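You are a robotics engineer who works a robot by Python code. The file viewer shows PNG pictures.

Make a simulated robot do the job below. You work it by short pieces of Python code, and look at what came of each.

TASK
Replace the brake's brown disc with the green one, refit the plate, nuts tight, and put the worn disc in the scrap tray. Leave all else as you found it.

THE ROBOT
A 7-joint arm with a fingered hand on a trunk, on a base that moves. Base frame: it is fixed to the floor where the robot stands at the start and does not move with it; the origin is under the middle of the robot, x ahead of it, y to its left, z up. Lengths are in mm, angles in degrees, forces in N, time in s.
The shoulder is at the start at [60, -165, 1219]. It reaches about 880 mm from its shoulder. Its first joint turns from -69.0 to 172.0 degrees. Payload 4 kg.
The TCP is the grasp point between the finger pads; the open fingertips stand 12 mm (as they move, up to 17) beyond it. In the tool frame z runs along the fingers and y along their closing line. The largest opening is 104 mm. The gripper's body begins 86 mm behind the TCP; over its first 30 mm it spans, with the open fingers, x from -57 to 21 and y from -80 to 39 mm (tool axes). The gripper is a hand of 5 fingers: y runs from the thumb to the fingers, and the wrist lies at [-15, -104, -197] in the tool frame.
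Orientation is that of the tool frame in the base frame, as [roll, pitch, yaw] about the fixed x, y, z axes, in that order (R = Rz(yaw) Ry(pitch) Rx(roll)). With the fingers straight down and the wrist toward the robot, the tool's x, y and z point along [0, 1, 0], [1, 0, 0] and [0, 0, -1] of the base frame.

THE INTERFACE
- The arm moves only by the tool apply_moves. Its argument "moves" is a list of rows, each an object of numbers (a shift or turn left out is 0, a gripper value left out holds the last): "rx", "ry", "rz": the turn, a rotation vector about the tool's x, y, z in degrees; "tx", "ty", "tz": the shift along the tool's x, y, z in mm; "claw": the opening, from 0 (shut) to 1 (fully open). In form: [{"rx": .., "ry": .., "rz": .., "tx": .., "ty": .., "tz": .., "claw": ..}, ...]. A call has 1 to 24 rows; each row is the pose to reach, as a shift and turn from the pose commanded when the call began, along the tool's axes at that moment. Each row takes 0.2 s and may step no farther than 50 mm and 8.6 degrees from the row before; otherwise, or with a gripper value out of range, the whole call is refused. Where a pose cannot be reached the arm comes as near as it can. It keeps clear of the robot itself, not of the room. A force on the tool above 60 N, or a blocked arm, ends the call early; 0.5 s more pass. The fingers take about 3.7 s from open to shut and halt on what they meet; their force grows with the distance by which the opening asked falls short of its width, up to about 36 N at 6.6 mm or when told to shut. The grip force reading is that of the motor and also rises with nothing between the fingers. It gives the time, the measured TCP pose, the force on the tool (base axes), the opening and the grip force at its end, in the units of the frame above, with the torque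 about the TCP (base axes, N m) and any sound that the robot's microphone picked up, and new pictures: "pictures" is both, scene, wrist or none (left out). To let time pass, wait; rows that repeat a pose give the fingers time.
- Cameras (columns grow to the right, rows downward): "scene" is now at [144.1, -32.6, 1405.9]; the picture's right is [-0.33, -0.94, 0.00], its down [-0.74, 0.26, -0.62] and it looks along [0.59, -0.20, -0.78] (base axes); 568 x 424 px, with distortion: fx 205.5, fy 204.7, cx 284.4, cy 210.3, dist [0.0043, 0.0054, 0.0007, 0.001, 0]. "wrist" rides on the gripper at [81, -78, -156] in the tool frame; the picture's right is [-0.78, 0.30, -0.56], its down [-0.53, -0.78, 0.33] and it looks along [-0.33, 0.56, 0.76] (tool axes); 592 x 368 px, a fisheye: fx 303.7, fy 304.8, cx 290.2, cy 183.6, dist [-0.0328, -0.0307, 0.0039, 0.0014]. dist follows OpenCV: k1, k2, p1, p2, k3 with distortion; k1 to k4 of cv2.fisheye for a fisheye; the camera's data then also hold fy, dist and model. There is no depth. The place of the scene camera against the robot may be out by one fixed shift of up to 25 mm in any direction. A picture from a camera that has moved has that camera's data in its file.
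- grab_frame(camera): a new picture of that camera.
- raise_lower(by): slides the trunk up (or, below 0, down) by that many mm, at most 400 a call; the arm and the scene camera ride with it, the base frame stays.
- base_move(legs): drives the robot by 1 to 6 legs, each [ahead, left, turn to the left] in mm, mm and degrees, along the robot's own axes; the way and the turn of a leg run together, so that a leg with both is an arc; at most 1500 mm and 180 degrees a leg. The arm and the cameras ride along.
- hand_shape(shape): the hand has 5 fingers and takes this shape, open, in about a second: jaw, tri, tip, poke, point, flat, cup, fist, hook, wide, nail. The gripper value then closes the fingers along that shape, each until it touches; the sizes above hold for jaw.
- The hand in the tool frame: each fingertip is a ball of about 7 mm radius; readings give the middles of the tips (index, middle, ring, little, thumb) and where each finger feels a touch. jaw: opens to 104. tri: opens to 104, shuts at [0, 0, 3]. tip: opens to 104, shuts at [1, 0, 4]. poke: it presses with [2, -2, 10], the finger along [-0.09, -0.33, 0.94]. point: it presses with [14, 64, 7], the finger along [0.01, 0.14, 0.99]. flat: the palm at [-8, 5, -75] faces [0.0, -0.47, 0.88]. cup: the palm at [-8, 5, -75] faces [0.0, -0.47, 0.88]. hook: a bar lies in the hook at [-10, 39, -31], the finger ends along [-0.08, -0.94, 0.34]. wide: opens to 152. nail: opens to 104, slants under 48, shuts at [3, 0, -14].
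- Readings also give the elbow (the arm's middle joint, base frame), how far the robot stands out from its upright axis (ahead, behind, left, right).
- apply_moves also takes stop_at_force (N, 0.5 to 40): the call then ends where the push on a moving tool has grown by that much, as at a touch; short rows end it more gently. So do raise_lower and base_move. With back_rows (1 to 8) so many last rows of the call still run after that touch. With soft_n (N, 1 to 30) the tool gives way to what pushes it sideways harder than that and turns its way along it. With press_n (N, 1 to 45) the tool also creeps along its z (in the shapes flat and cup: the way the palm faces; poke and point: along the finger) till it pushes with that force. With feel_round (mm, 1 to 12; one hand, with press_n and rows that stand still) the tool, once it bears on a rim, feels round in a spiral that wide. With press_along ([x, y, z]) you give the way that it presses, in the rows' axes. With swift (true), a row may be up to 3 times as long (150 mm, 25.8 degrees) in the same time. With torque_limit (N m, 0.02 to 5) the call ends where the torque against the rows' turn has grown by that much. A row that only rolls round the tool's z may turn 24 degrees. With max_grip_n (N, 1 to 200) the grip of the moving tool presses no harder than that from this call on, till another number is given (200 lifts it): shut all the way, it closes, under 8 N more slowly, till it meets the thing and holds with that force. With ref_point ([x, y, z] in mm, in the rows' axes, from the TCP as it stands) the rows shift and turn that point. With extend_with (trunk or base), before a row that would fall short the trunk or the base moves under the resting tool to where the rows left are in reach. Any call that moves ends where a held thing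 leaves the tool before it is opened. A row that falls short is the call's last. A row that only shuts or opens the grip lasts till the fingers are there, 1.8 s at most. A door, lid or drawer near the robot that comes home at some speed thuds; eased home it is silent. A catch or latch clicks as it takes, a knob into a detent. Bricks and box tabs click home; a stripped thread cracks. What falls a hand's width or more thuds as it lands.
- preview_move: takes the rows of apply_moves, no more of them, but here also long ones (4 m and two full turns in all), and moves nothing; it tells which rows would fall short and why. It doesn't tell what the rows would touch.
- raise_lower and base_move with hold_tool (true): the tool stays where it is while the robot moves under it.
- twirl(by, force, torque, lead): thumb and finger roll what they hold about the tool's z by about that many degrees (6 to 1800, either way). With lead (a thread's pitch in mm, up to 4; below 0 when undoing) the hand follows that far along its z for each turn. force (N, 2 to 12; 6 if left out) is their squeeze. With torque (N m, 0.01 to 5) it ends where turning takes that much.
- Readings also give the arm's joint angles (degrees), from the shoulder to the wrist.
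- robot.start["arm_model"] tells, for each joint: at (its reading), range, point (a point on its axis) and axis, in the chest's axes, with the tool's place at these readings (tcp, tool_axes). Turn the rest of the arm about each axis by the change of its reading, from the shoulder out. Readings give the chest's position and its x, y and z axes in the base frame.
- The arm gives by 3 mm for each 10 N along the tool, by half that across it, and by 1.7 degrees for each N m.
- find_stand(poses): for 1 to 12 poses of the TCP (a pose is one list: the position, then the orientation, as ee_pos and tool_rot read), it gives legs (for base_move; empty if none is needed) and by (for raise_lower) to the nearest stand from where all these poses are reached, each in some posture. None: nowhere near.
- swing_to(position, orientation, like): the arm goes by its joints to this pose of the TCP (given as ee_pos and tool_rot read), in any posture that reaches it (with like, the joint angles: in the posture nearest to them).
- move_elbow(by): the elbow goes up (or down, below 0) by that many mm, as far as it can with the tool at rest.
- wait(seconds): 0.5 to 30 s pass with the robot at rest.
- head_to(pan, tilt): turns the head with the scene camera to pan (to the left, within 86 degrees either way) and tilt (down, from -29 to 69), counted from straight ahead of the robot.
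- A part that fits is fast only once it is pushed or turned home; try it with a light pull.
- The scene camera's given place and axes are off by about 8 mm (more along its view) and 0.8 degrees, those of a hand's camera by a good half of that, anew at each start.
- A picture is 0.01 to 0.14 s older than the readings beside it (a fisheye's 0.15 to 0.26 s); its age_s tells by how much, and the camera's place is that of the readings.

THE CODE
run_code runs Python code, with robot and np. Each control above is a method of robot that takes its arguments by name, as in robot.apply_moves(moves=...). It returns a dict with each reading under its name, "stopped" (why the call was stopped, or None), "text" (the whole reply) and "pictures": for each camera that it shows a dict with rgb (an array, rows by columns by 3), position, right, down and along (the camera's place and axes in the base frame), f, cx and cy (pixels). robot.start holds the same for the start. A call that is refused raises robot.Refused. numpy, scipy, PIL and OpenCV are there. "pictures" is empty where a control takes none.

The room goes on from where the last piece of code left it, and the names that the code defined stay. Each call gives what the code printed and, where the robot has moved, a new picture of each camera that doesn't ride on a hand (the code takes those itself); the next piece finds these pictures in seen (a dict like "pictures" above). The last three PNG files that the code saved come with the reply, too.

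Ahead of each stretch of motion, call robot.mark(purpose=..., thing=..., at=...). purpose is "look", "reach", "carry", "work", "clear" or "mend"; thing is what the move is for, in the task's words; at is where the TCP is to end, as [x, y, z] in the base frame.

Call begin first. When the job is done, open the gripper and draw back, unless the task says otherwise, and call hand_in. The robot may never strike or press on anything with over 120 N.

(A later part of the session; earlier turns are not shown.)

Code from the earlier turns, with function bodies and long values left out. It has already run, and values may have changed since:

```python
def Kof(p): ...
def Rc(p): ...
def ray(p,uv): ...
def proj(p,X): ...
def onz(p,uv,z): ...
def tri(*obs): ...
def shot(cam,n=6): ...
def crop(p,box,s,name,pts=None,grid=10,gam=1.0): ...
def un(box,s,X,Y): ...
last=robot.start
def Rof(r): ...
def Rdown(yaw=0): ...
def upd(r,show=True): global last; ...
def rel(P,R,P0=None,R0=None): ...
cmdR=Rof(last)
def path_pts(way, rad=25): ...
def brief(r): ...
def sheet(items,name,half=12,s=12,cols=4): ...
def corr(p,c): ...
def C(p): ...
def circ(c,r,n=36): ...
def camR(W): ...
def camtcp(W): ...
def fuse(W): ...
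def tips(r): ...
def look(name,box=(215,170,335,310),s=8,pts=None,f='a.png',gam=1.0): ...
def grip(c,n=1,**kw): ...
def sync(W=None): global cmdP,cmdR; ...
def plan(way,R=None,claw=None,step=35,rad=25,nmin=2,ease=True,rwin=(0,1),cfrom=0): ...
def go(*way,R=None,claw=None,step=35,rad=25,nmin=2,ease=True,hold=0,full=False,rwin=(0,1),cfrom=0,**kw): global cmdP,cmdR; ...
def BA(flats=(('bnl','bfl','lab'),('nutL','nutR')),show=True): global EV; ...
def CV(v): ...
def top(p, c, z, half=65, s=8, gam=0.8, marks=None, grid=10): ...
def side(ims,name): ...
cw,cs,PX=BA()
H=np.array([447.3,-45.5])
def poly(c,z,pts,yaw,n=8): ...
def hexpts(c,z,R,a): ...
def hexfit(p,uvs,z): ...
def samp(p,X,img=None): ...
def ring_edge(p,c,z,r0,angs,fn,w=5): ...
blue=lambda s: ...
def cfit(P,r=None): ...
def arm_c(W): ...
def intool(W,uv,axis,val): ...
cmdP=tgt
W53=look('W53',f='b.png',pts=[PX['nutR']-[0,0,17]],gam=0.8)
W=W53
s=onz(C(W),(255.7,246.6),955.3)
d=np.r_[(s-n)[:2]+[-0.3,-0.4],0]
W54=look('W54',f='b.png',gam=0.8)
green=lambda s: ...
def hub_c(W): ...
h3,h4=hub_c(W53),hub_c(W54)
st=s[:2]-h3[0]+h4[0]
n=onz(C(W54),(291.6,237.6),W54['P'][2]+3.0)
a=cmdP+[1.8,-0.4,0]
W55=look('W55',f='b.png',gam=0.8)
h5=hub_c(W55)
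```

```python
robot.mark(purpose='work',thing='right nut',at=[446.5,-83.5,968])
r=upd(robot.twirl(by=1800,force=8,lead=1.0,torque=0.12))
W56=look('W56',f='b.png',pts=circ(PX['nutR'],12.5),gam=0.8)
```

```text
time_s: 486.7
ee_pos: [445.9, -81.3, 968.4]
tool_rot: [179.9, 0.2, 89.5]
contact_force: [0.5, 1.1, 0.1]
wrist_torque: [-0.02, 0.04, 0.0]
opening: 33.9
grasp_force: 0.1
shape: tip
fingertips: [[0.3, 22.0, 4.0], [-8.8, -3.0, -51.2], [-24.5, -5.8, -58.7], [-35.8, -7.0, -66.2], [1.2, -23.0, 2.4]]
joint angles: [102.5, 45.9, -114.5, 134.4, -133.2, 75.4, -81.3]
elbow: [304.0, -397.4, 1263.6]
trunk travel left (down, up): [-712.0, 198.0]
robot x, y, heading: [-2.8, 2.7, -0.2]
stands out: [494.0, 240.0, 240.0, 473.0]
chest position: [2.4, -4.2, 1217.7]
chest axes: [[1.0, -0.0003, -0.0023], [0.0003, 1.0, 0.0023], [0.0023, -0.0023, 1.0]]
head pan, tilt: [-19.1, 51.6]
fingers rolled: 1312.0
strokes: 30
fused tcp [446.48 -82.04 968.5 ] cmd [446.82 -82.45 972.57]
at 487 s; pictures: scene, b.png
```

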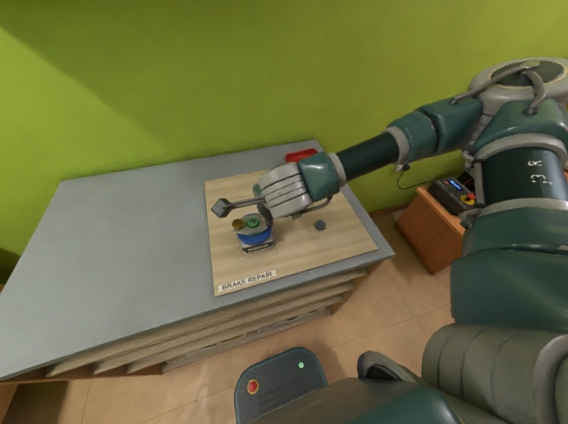

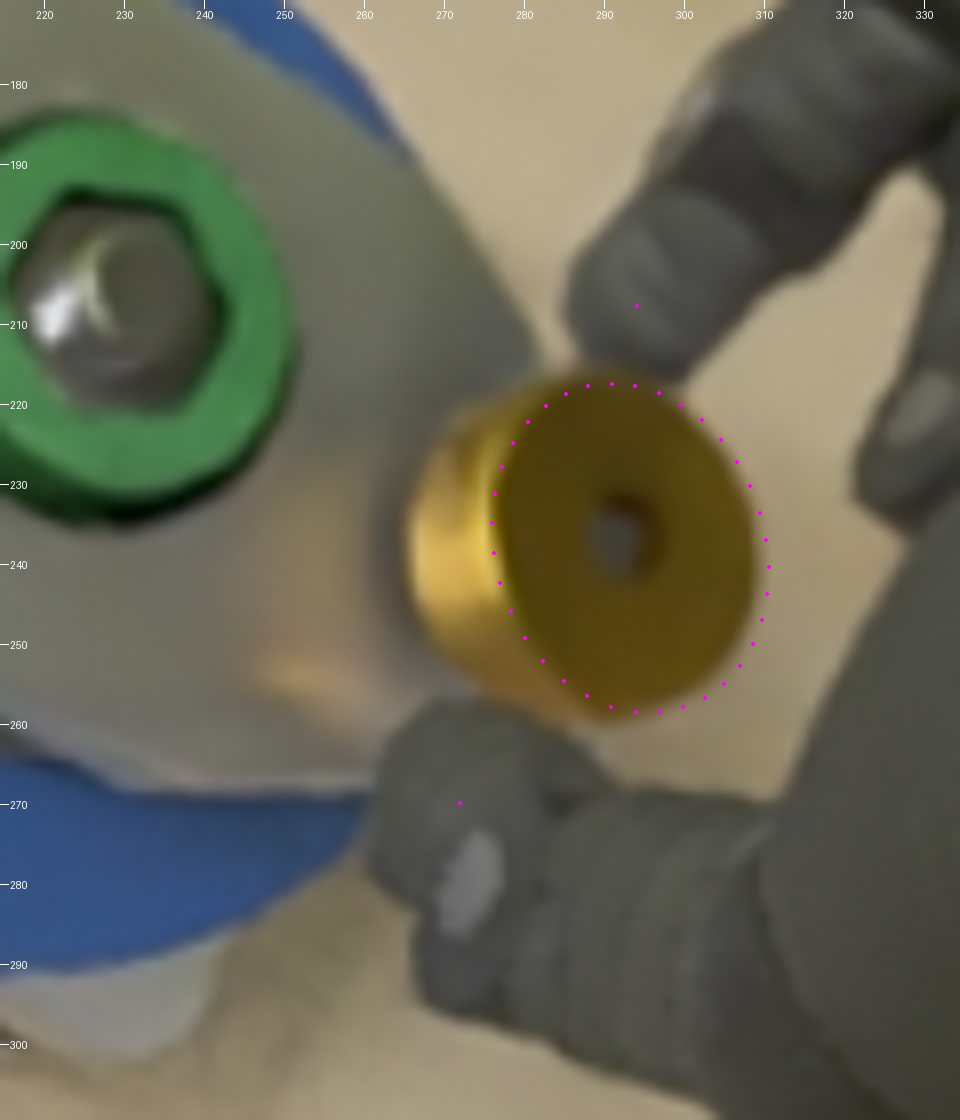

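```python
sync(W56)
go([446.3,-84,968.4],R=Rdown(30),claw=0.36)
W57=look('W57',f='a.png',gam=0.8)
grip(0.05,3,max_grip_n=22)
r=upd(robot.apply_moves(moves=[dict(rz=2.5*(i+1)) for i in range(24)],torque_limit=0.25),False);brief(r)
W58=look('W58',f='b.png',pts=circ(PX['nutR'],12.5),gam=0.8)
```

```text
{'stopped': None, 'time_s': 488.9, 'ee_pos': [444.7, -85.2, 968.0], 'tool_rot': [179.8, 0.1, 119.9], 'contact_force': [0.0, 0.2, -0.1], 'wrist_torque': [0.0, 0.02, 0.01], 'opening': 37.7, 'grasp_force': 0.1, 'shape': 'tip', 'fingertips': [[0.1, 26.0, 4.1], [-8.0, -3.2, -47.0], [-25.0, -6.9, -55.1], [-36.0, -9.1, -61.4], [0.0, -27.5, 3.2]], 'joint angles': [105.7, 55.7, -118.5, 132.2, -128.1, 50.1, -117.9], "joints allow a turn about the tool's z of": [320.0, -20.0]}
fused tcp [445.42 -84.83 967.89] cmd [446.3 -84.  968.4]
{'stopped': None, 'time_s': 491.1, 'ee_pos': [446.2, -83.3, 967.5], 'tool_rot': [179.9, 0.0, 119.8], 'contact_force': [-1.8, 0.6, -0.3], 'mean force': [-0.75, 0.84, -0.06], 'wrist_torque': [-0.01, 0.03, -0.07], 'opening': 19.0, 'grasp_force': 22.3, 'shape': 'tip', 'fingertips': [[3.7, 15.8, 4.5], [-7.9, -1.9, -59.0], [-25.1, -6.0, -64.7], [-37.0, -5.7, -69.7], [1.2, -16.6, 2.8]], 'touch': [[2.5, 12.8, 4.1], None, None, None, [0.1, -12.1, 3.0]], 'joint angles': [105.5, 55.6, -118.5, 132.1, -128.0, 50.0, -117.9], "joints allow a turn about the tool's z of": [320.0, -20.0]}
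{'stopped': 'stopped in row 8: the torque grew by the amount asked; the commanded pose is now the measured one', 'time_s': 493.4, 'ee_pos': [445.8, -81.4, 967.8], 'tool_rot': [179.4, -0.4, 104.7], 'contact_force': [-0.1, 2.5, -0.8], 'wrist_torque': [-0.01, -0.02, 0.23], 'opening': 17.8, 'grasp_force': 22.5, 'shape': 'tip', 'fingertips': [[-0.3, 15.9, 4.0], [-7.9, -1.9, -59.0], [-24.8, -5.1, -65.9], [-37.0, -5.7, -69.7], [-1.2, -17.2, 2.6]], 'touch': [[-1.0, 13.0, 3.9], None, None, None, [-1.9, -12.1, 2.5]], 'joint angles': [103.8, 51.6, -116.5, 134.6, -134.3, 62.4, -97.4], "joints allow a turn about the tool's z of": [300.0, -40.0], 'stopped in row 8': 'the torque grew by the amount asked; the commanded pose is now the measured one'}
fused tcp [446.35 -81.02 967.1 ] cmd [446.3 -84.  968.4]
at 493 s; pictures: scene, a.png, b.png
```

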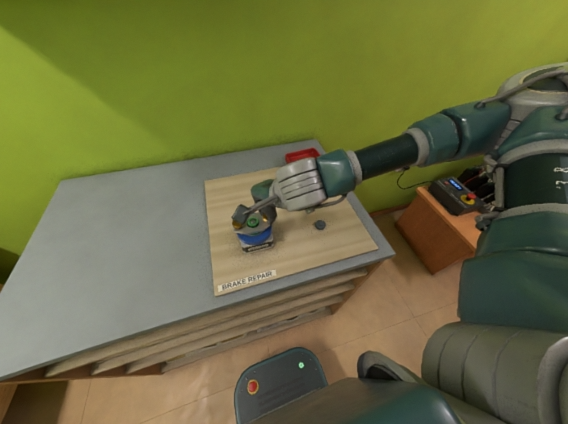

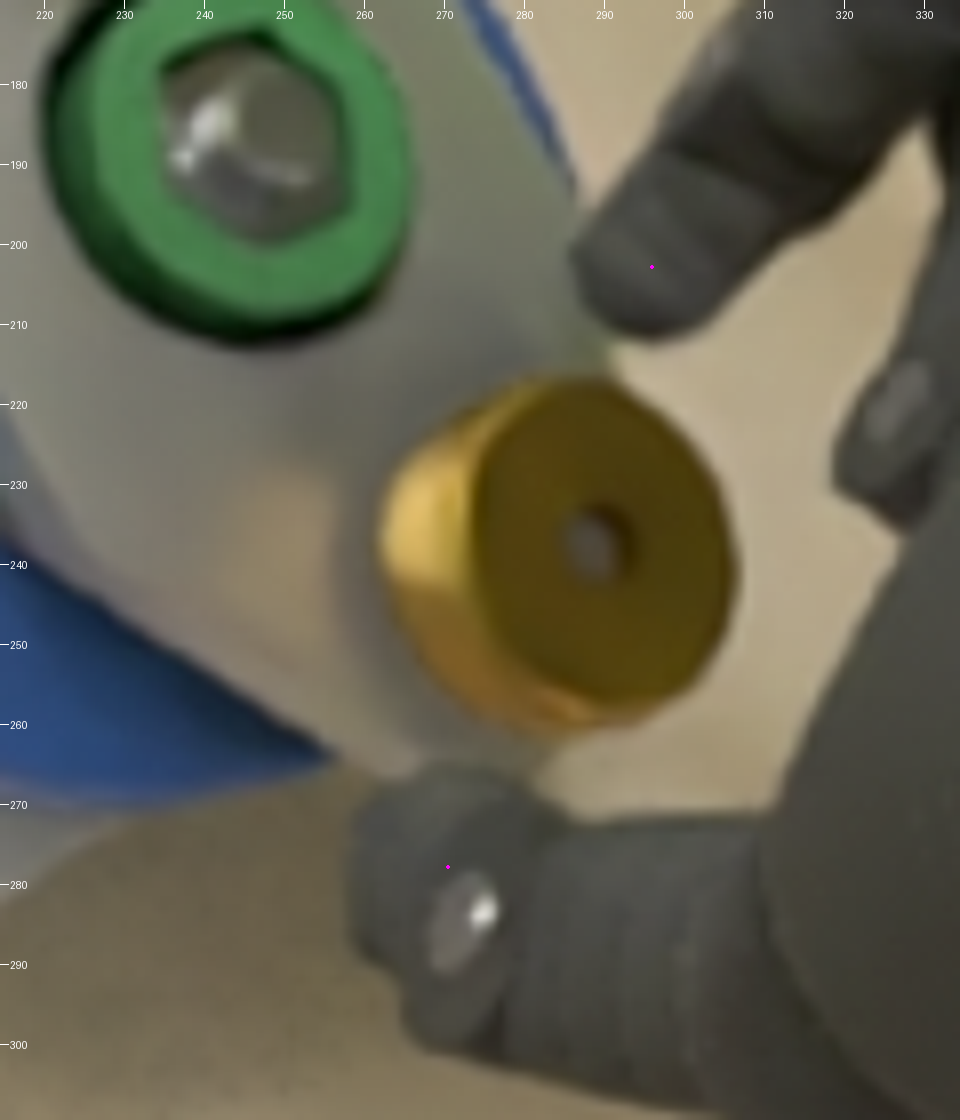

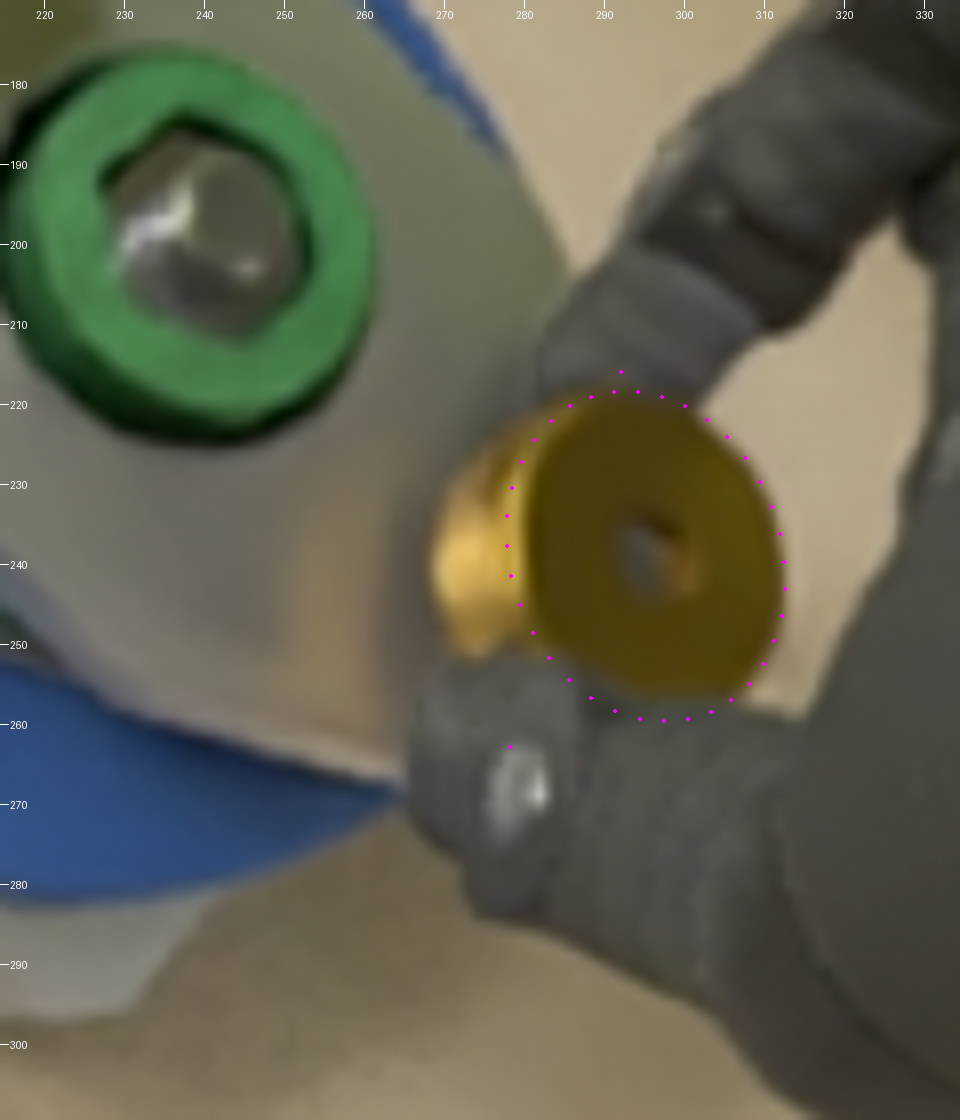

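```python
sync(W58)
t=cmdR.T@np.array([0,-2.5,0.3])
rows=[dict(rz=1.5*(i+1),tx=float(t[0]*min(1,(i+1)/3)),ty=float(t[1]*min(1,(i+1)/3)),tz=float(t[2]*min(1,(i+1)/3))) for i in range(16)]
r=upd(robot.apply_moves(moves=rows,torque_limit=0.09),False);brief(r)
W59=look('W59',f='b.png',pts=circ(PX['nutR'],12.5),gam=0.8)
```

```text
{'stopped': 'stopped in row 8: the held thing left the tool; the commanded pose is now the measured one', 'time_s': 496.3, 'ee_pos': [450.8, -81.0, 971.9], 'tool_rot': [178.7, -0.7, 92.4], 'contact_force': [3.6, 4.6, -1.0], 'wrist_torque': [0.0, -0.02, 0.01], 'opening': 4.4, 'grasp_force': 6.8, 'shape': 'tip', 'fingertips': [[2.2, 7.9, 4.1], [-7.9, -1.9, -59.0], [-24.8, -5.1, -65.9], [-37.0, -5.7, -69.7], [8.5, 2.6, -0.4]], 'joint angles': [102.5, 47.9, -114.1, 134.8, -134.5, 72.6, -84.5], "joints allow a turn about the tool's z of": [290.0, -50.0], 'stopped in row 8': 'the held thing left the tool; the commanded pose is now the measured one'}
fused tcp [451.58 -80.96 972.08] cmd [446.35 -81.02 967.1 ]
at 496 s; pictures: scene, b.png
```

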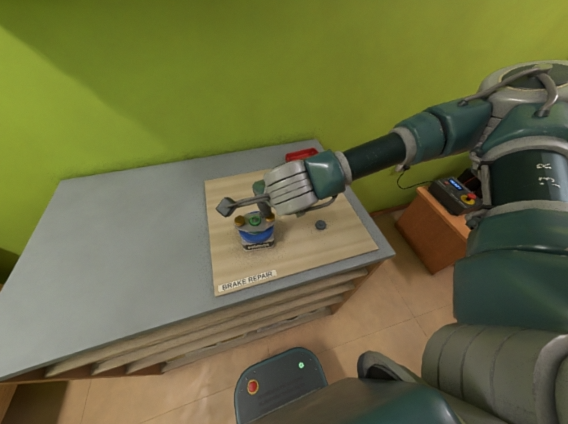

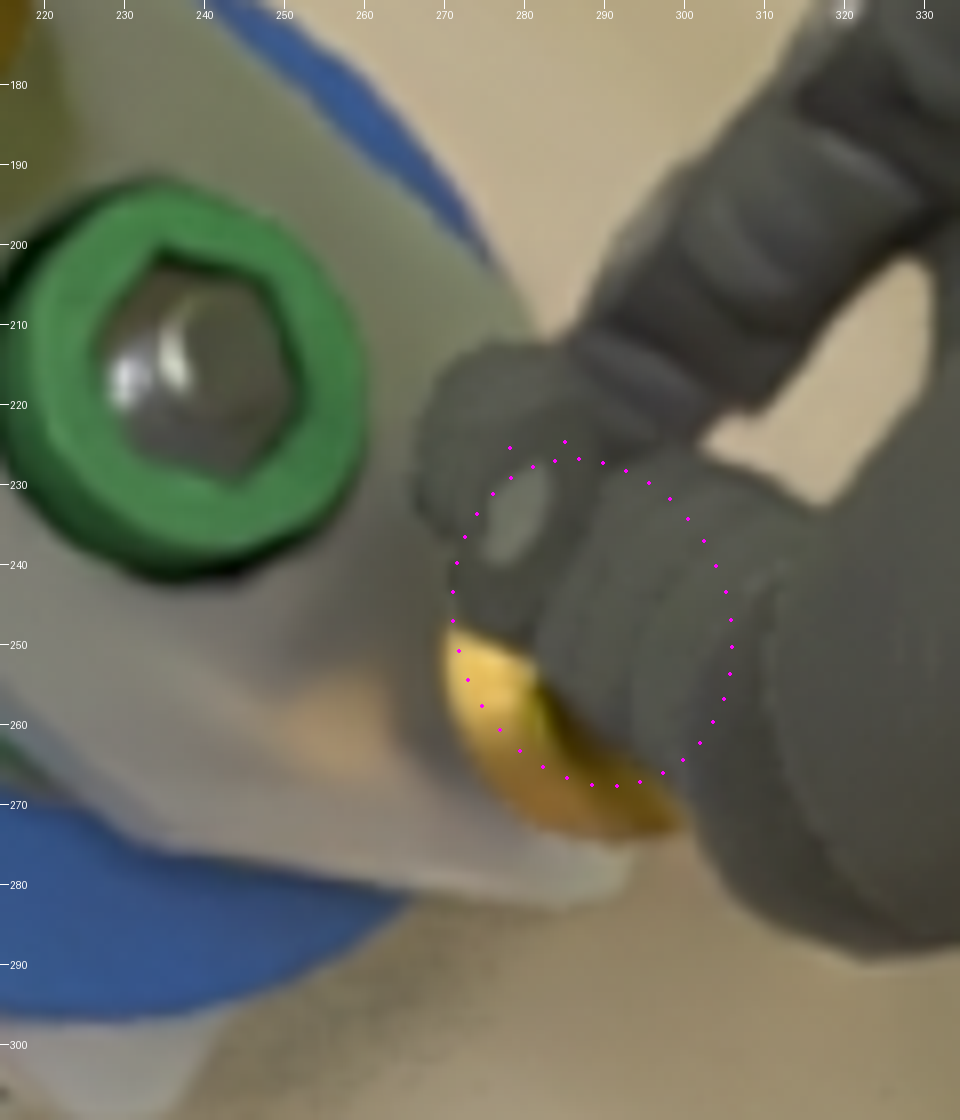

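```python
print(last['text'])
crop(W59,(0,0,592,368),2,'a.png',grid=50,pts=proj(C(W59),[PX[k] for k in ('bnl','bfl','lab','nutL','nutR','hub','grey')]))
crop(W58,(0,0,592,368),2,'b.png',grid=50,pts=proj(C(W58),[PX[k] for k in ('bnl','bfl','lab','nutL','nutR','hub','grey')]))
```

```text
time_s: 496.3
ee_pos: [450.8, -81.0, 971.9]
tool_rot: [178.7, -0.7, 92.4]
contact_force: [3.6, 4.6, -1.0]
wrist_torque: [0.0, -0.02, 0.01]
opening: 4.4
grasp_force: 6.8
shape: tip
fingertips: [[2.2, 7.9, 4.1], [-7.9, -1.9, -59.0], [-24.8, -5.1, -65.9], [-37.0, -5.7, -69.7], [8.5, 2.6, -0.4]]
joint angles: [102.5, 47.9, -114.1, 134.8, -134.5, 72.6, -84.5]
elbow: [299.1, -404.3, 1260.0]
joints allow a turn about the tool's z of: [290.0, -50.0]
trunk travel left (down, up): [-710.0, 200.0]
robot x, y, heading: [-2.9, 2.9, -0.2]
stands out: [493.0, 240.0, 240.0, 481.0]
chest position: [3.4, -3.2, 1214.8]
chest axes: [[1.0, -0.0004, -0.003], [0.0004, 1.0, 0.0018], [0.003, -0.0018, 1.0]]
head pan, tilt: [-19.1, 51.6]
stopped in row 8: the held thing left the tool; the commanded pose is now the measured one
at 496 s; pictures: a.png, b.png
```

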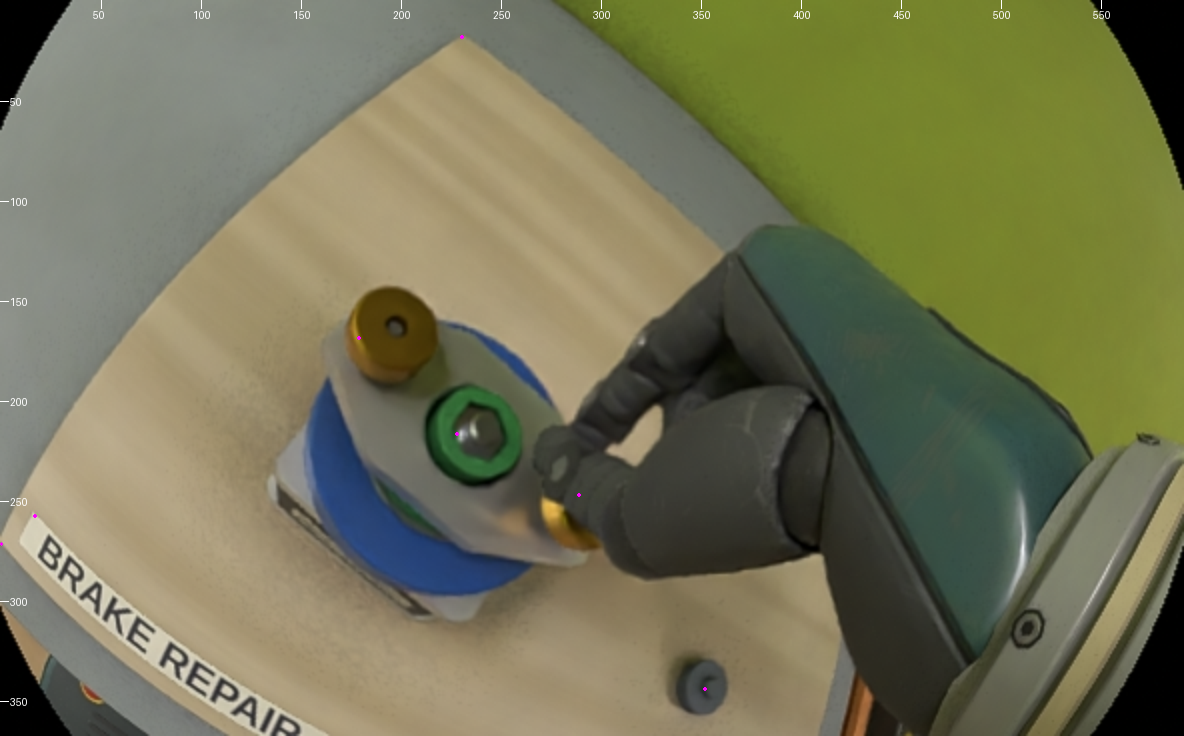

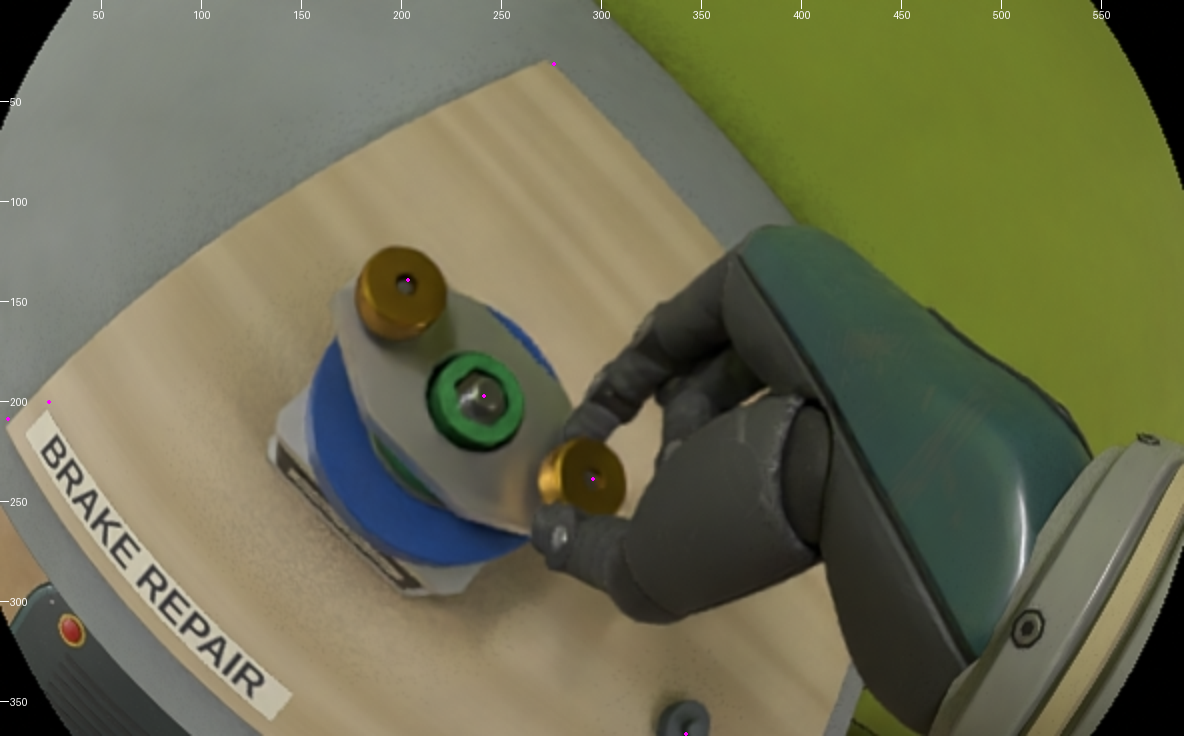

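```python
sync(W59)
nl=onz(C(W59),(198,162.3),972.3);hb=onz(C(W59),(239.3,215.5),959.8);nr=2*hb-nl;print(nl,hb,nr)
robot.mark(purpose='mend',thing='right nut',at=[float(nr[0]),float(nr[1]),968])
go([453,-78.5,982],[451,-82,994],[nr[0]+0.8,nr[1],995],R=Rdown(10),step=8,rad=6,rwin=(0.3,1),claw=0.38,cfrom=0.6)
W60=look('W60',box=(135,125,335,310),s=6,f='a.png',gam=0.8,pts=np.r_[circ([nr[0],nr[1],972.3],12.5),circ(nl,12.5)])
```

```text
[458.43 -12.85 972.3 ] [451.76 -51.6  959.8 ] [445.09 -90.35 947.3 ]
{'stopped': None, 'time_s': 498.0, 'ee_pos': [442.8, -90.5, 993.7], 'tool_rot': [-179.8, 0.1, 100.0], 'contact_force': [0.4, 0.0, -0.4], 'wrist_torque': [0.03, 0.02, -0.01], 'opening': 41.0, 'grasp_force': 0.1, 'shape': 'tip', 'fingertips': [[0.5, 26.8, 4.0], [-9.3, -3.1, -47.7], [-24.6, -5.8, -55.9], [-35.4, -8.1, -62.1], [-0.4, -28.1, 2.9]], 'joint angles': [106.5, 52.5, -113.3, 135.8, -128.3, 67.7, -96.5], "joints allow a turn about the tool's z of": [300.0, -40.0]}
fused tcp [443.37 -90.56 993.51] cmd [445.89 -90.35 995.  ]
at 498 s; pictures: scene, a.png
```

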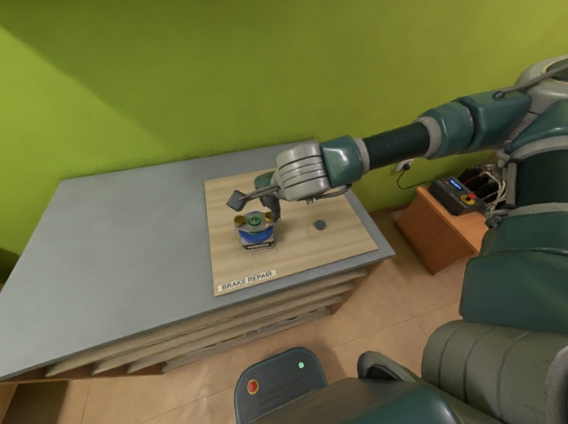

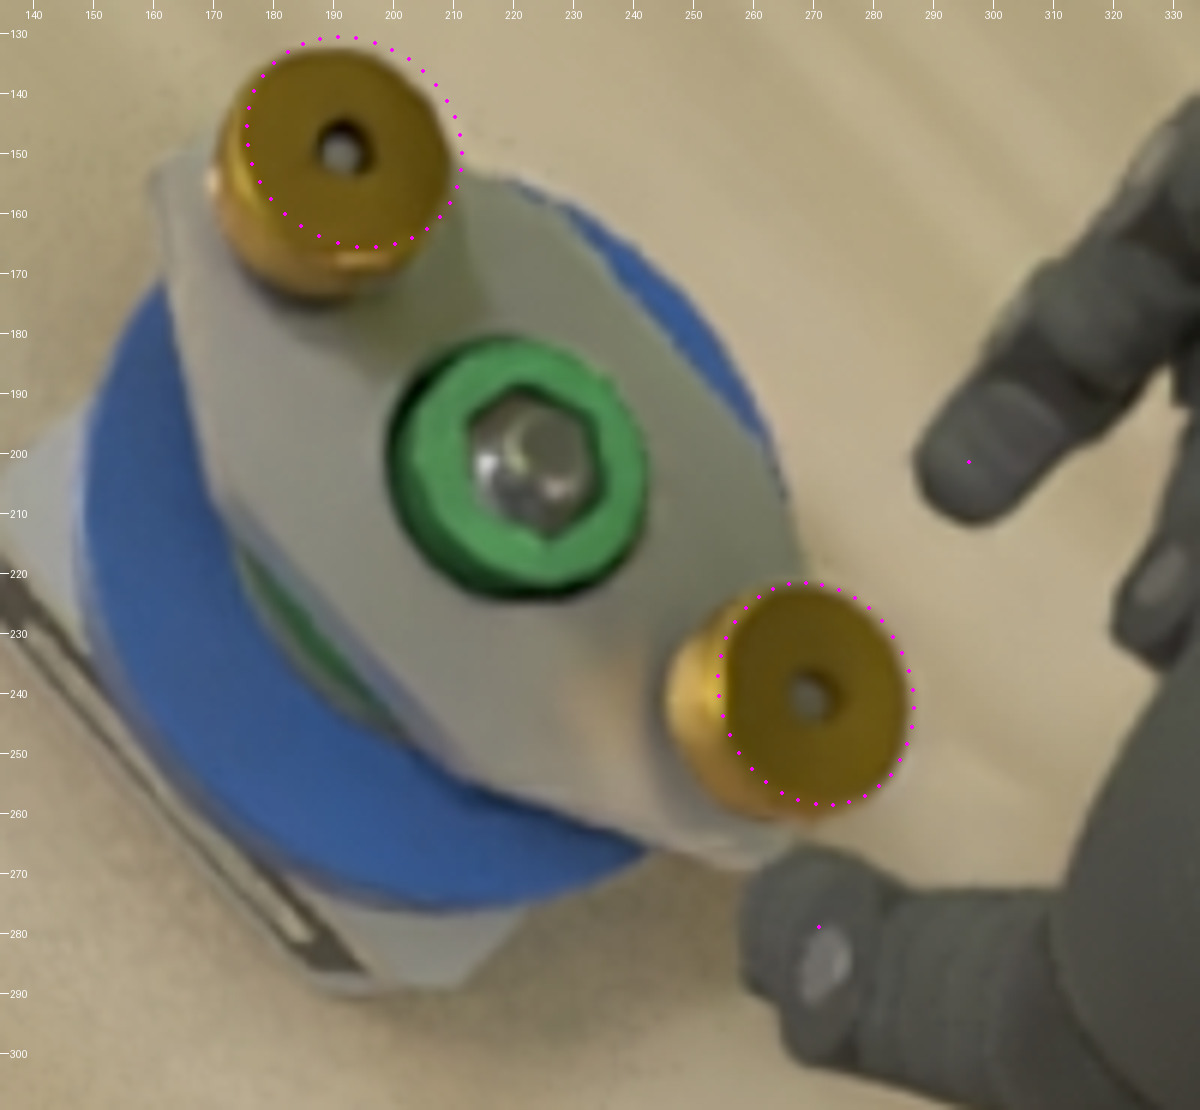

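```python
nr=onz(C(W60),(270.3,240.4),972.3);a=cmdP+np.r_[nr[:2]+[0.5,0]-W60['P'][:2],968.3-W60['P'][2]];print(nr,a)
go([a[0],a[1],a[2]+14],a,step=8,rad=6,stop_at_force=4)
W61=look('W61',f='a.png',gam=0.8)
```

```text
[444.53 -90.08 972.3 ] [447.56 -89.86 969.79]
{'stopped': None, 'time_s': 499.6, 'ee_pos': [444.5, -91.7, 969.3], 'tool_rot': [-179.8, 0.1, 100.0], 'contact_force': [-0.1, -0.1, 0.1], 'wrist_torque': [0.0, -0.01, -0.03], 'opening': 41.1, 'grasp_force': 0.0, 'shape': 'tip', 'fingertips': [[0.5, 26.8, 4.0], [-9.3, -3.1, -47.7], [-24.7, -6.8, -55.3], [-35.7, -9.7, -62.7], [-0.4, -28.1, 2.9]], 'joint angles': [102.7, 52.1, -114.8, 135.1, -133.4, 66.8, -94.8], "joints allow a turn about the tool's z of": [300.0, -40.0]}
fused tcp [444.75 -91.58 969.13] cmd [447.56 -89.86 969.79]
at 500 s; pictures: scene, a.png
```

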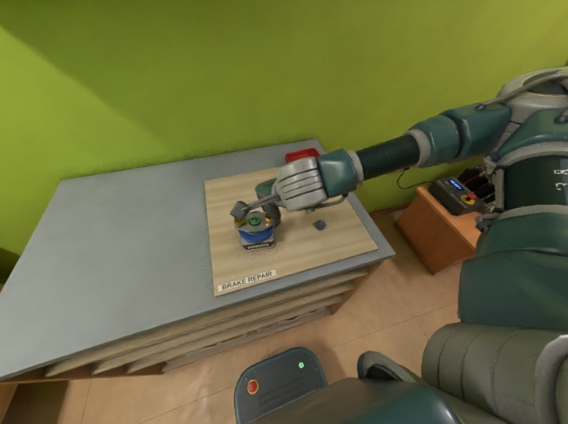

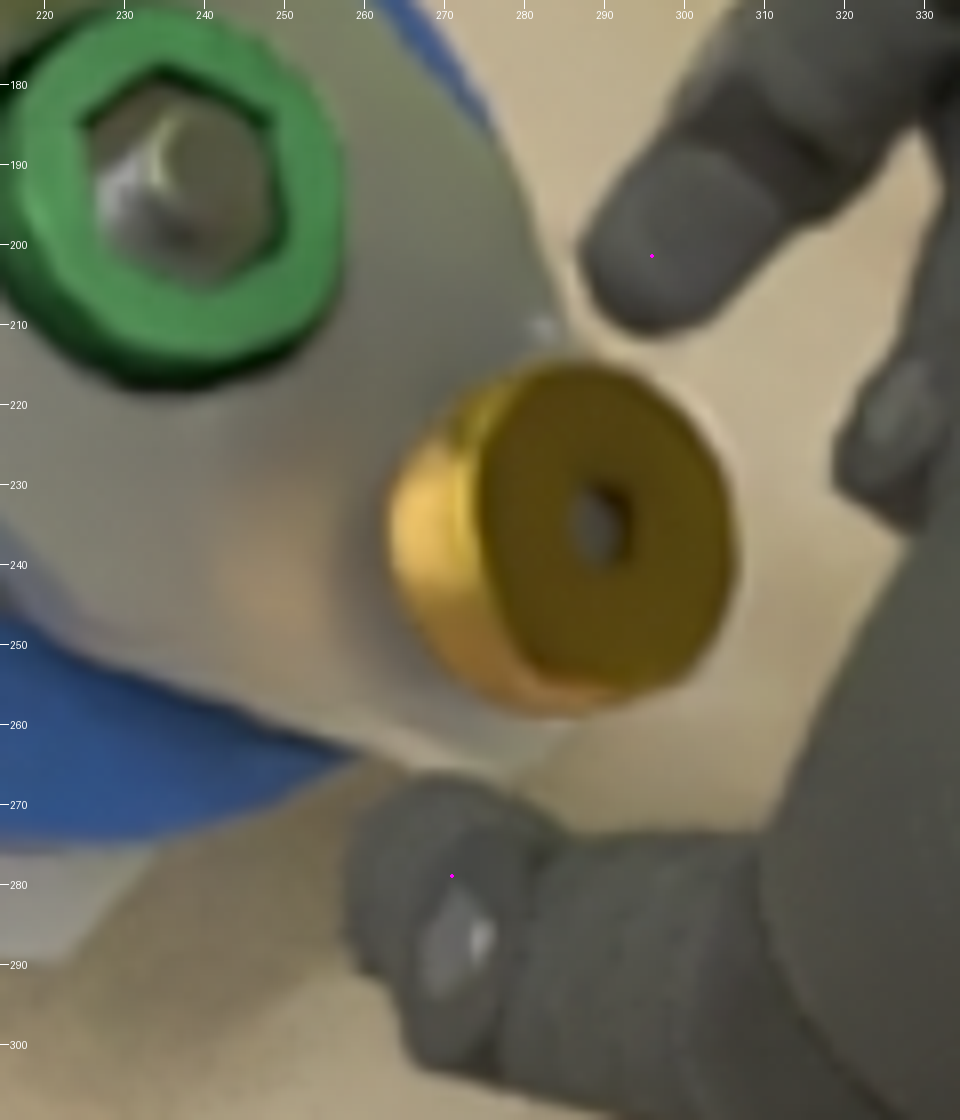

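```python
robot.mark(purpose='work',thing='right nut',at=[445,-91.5,969])
r=upd(robot.apply_moves(moves=[dict(tx=-0.8,claw=0.1)]*2,max_grip_n=15),False);brief(r)
r=upd(robot.apply_moves(moves=[dict(rz=1.5*(i+1)) for i in range(16)],torque_limit=0.22),False);brief(r)
W62=look('W62',f='a.png',box=(135,125,335,310),s=6,gam=0.8,pts=circ(nl,12.5))
```

```text
{'stopped': None, 'time_s': 501.1, 'ee_pos': [445.0, -91.9, 968.9], 'tool_rot': [-179.8, 0.1, 100.0], 'contact_force': [0.4, 1.1, 0.3], 'wrist_torque': [0.0, -0.07, 0.03], 'opening': 22.6, 'grasp_force': 15.4, 'shape': 'tip', 'fingertips': [[0.0, 18.5, 4.3], [-7.6, -3.3, -55.3], [-25.4, -7.0, -62.8], [-36.2, -7.8, -67.8], [-0.4, -17.9, 2.8]], 'touch': [[-0.4, 14.2, 4.5], None, None, None, [-0.9, -11.5, 1.6]], 'joint angles': [102.7, 52.2, -114.8, 135.1, -133.5, 66.7, -94.9], "joints allow a turn about the tool's z of": [300.0, -40.0]}
{'stopped': 'stopped in row 13: the torque grew by the amount asked; the commanded pose is now the measured one', 'time_s': 506.0, 'ee_pos': [446.5, -91.4, 968.4], 'tool_rot': [-179.9, 0.0, 82.7], 'contact_force': [0.6, -0.7, -0.5], 'wrist_torque': [0.05, 0.01, 0.18], 'opening': 21.7, 'grasp_force': 15.3, 'shape': 'tip', 'fingertips': [[0.8, 16.7, 4.5], [-7.6, -1.4, -59.4], [-24.8, -3.5, -65.6], [-36.7, -5.0, -69.8], [-1.8, -17.1, 2.0]], 'touch': [[-0.4, 13.0, 4.0], None, None, None, [0.1, -12.0, 1.3]], 'joint angles': [101.8, 45.8, -113.1, 134.8, -131.9, 80.4, -76.1], "joints allow a turn about the tool's z of": [280.0, -60.0], 'stopped in row 13': 'the torque grew by the amount asked; the commanded pose is now the measured one'}
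fused tcp [445.97 -91.2  967.87] cmd [447.56 -89.86 969.79]
at 506 s; pictures: scene, a.png
```

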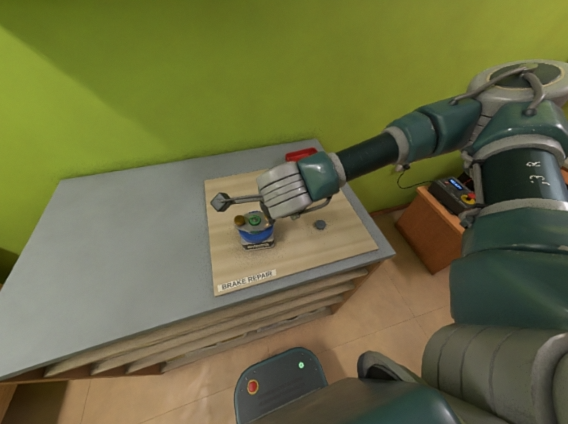

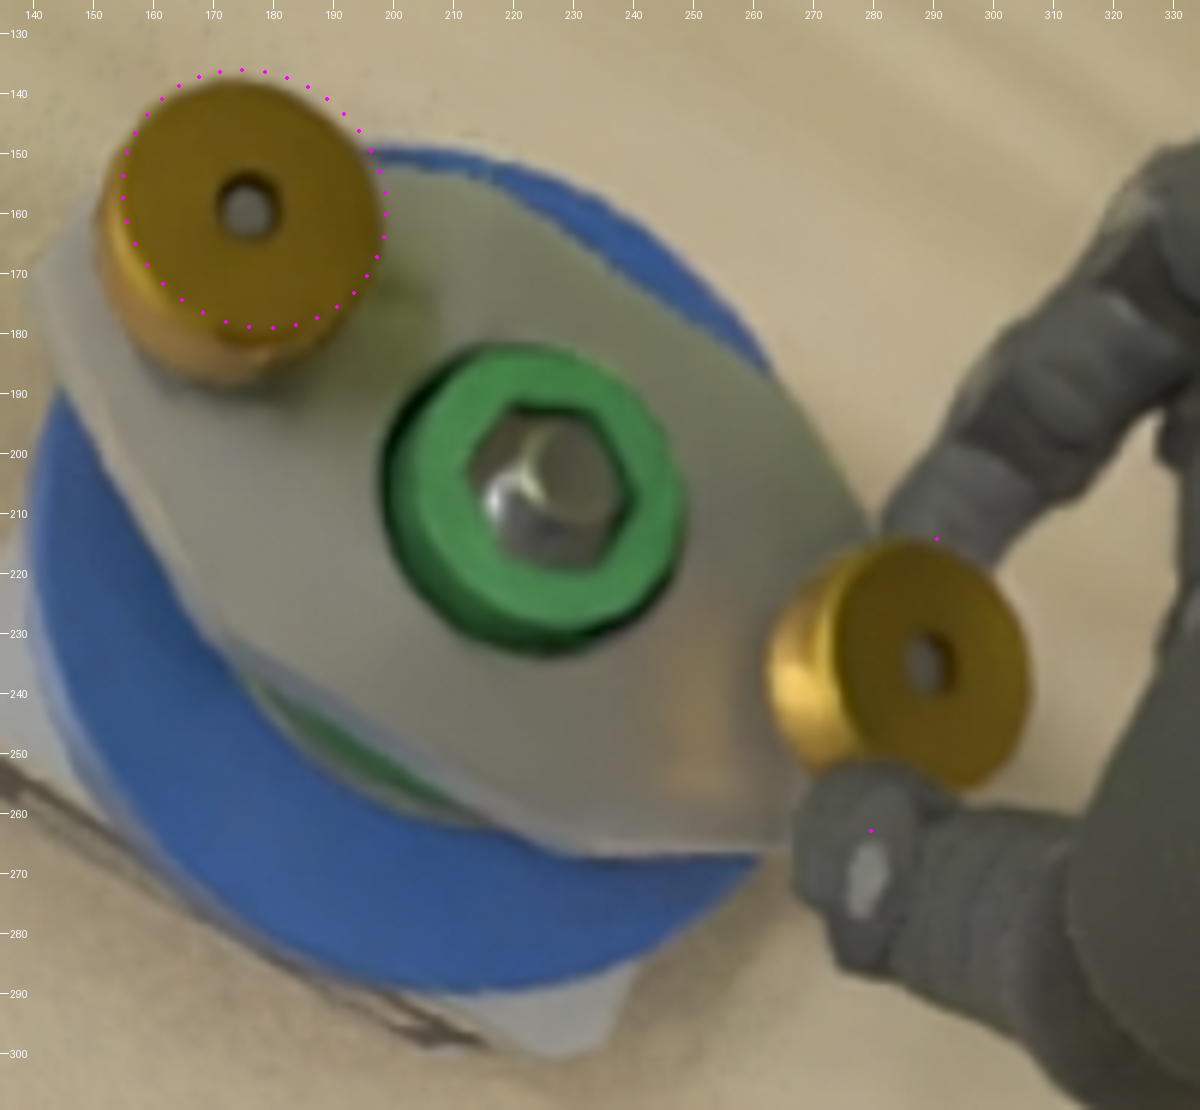

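```python
r=upd(robot.apply_moves(moves=[dict(rz=1.0*(i+1),claw=0.05) for i in range(14)],torque_limit=0.13,max_grip_n=21),False);brief(r)
W63=look('W63',f='a.png',box=(135,125,335,310),s=6,gam=0.8,pts=circ(nl,12.5))
```

```text
{'stopped': None, 'time_s': 509.2, 'ee_pos': [442.9, -94.0, 968.0], 'tool_rot': [-180.0, 0.1, 68.7], 'contact_force': [-1.2, -5.8, 2.3], 'wrist_torque': [-0.03, -0.04, 0.23], 'opening': 20.1, 'grasp_force': 21.0, 'shape': 'tip', 'fingertips': [[0.7, 17.2, 3.2], [-7.6, -1.4, -59.4], [-24.8, -3.5, -65.6], [-36.7, -5.0, -69.8], [-1.7, -16.5, 1.8]], 'touch': [[0.8, 12.4, 3.0], None, None, None, [-0.5, -11.5, 2.4]], 'joint angles': [100.2, 40.8, -111.0, 133.0, -127.9, 90.7, -62.9], "joints allow a turn about the tool's z of": [270.0, -80.0]}
fused tcp [443.87 -93.56 968.45] cmd [447.56 -89.86 969.79]
at 509 s; pictures: scene, a.png
```

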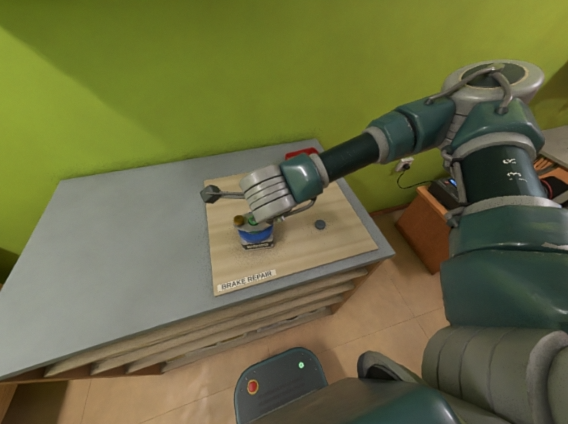

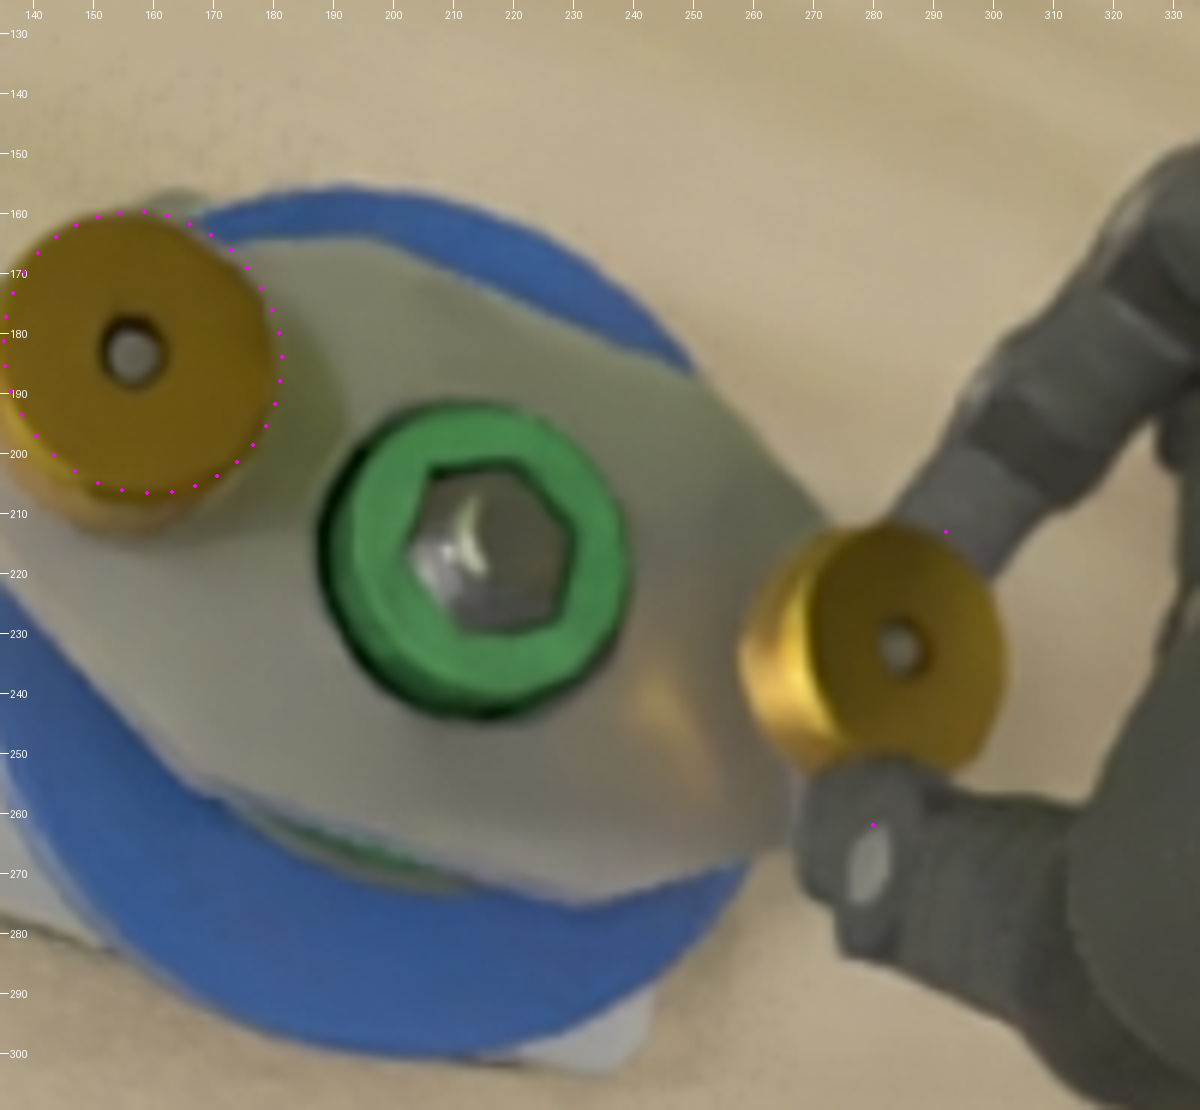

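```python
robot.mark(purpose='clear',thing='right nut',at=[400,20,1110])
grip(0.4)
sync()
go([cmdP[0],cmdP[1],1040],[400,20,1110],R=Rdown(0),rwin=(0.2,1),rad=35,claw=0.7,cfrom=0.2)
W64=look('W64',f='a.png',box=(150,150,430,368),s=4,gam=0.8)
S4=shot('scene',10)
crop(S4,(195,135,395,305),6,'b.png')
print('nuts',onz(C(W63),(156.5,183),972.3),onz(C(W63),(285,232.5),972.3),'were',PX['nutL'],PX['nutR'])
```

```text
{'stopped': None, 'time_s': 511.1, 'ee_pos': [443.3, -92.8, 968.6], 'tool_rot': [-179.9, 0.1, 68.6], 'contact_force': [-0.2, -1.1, -0.2], 'mean force': [-0.91, -1.56, 0.62], 'wrist_torque': [0.0, -0.02, -0.02], 'opening': 43.7, 'grasp_force': 0.1, 'shape': 'tip', 'fingertips': [[0.1, 26.7, 4.5], [-8.5, -3.9, -47.6], [-25.2, -7.1, -56.4], [-35.7, -8.2, -62.6], [0.6, -29.8, 1.9]], 'joint angles': [100.2, 41.1, -111.0, 133.2, -127.9, 90.6, -62.9], "joints allow a turn about the tool's z of": [270.0, -80.0]}
{'stopped': None, 'time_s': 513.4, 'ee_pos': [400.7, 19.7, 1110.0], 'tool_rot': [179.8, 0.1, 89.7], 'contact_force': [0.2, -0.6, -0.3], 'wrist_torque': [-0.04, -0.02, 0.01], 'opening': 69.5, 'grasp_force': 0.0, 'shape': 'tip', 'fingertips': [[-0.8, 43.9, 4.6], [-8.5, -3.9, -47.6], [-25.0, -7.5, -54.9], [-36.9, -7.8, -62.6], [-0.3, -44.8, 1.9]], 'joint angles': [114.8, 27.8, -92.5, 132.1, -103.6, 91.5, -75.6], "joints allow a turn about the tool's z of": [300.0, -70.0]}
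fused tcp [ 400.3    20.25 1109.56] cmd [ 400.   20. 1110.]
nuts [458.03 -11.85 972.3 ] [444.67 -89.05 972.3 ] were [448.3   -5.81 972.32] [445.57 -84.29 972.39]
at 513 s; pictures: scene, a.png, b.png
```

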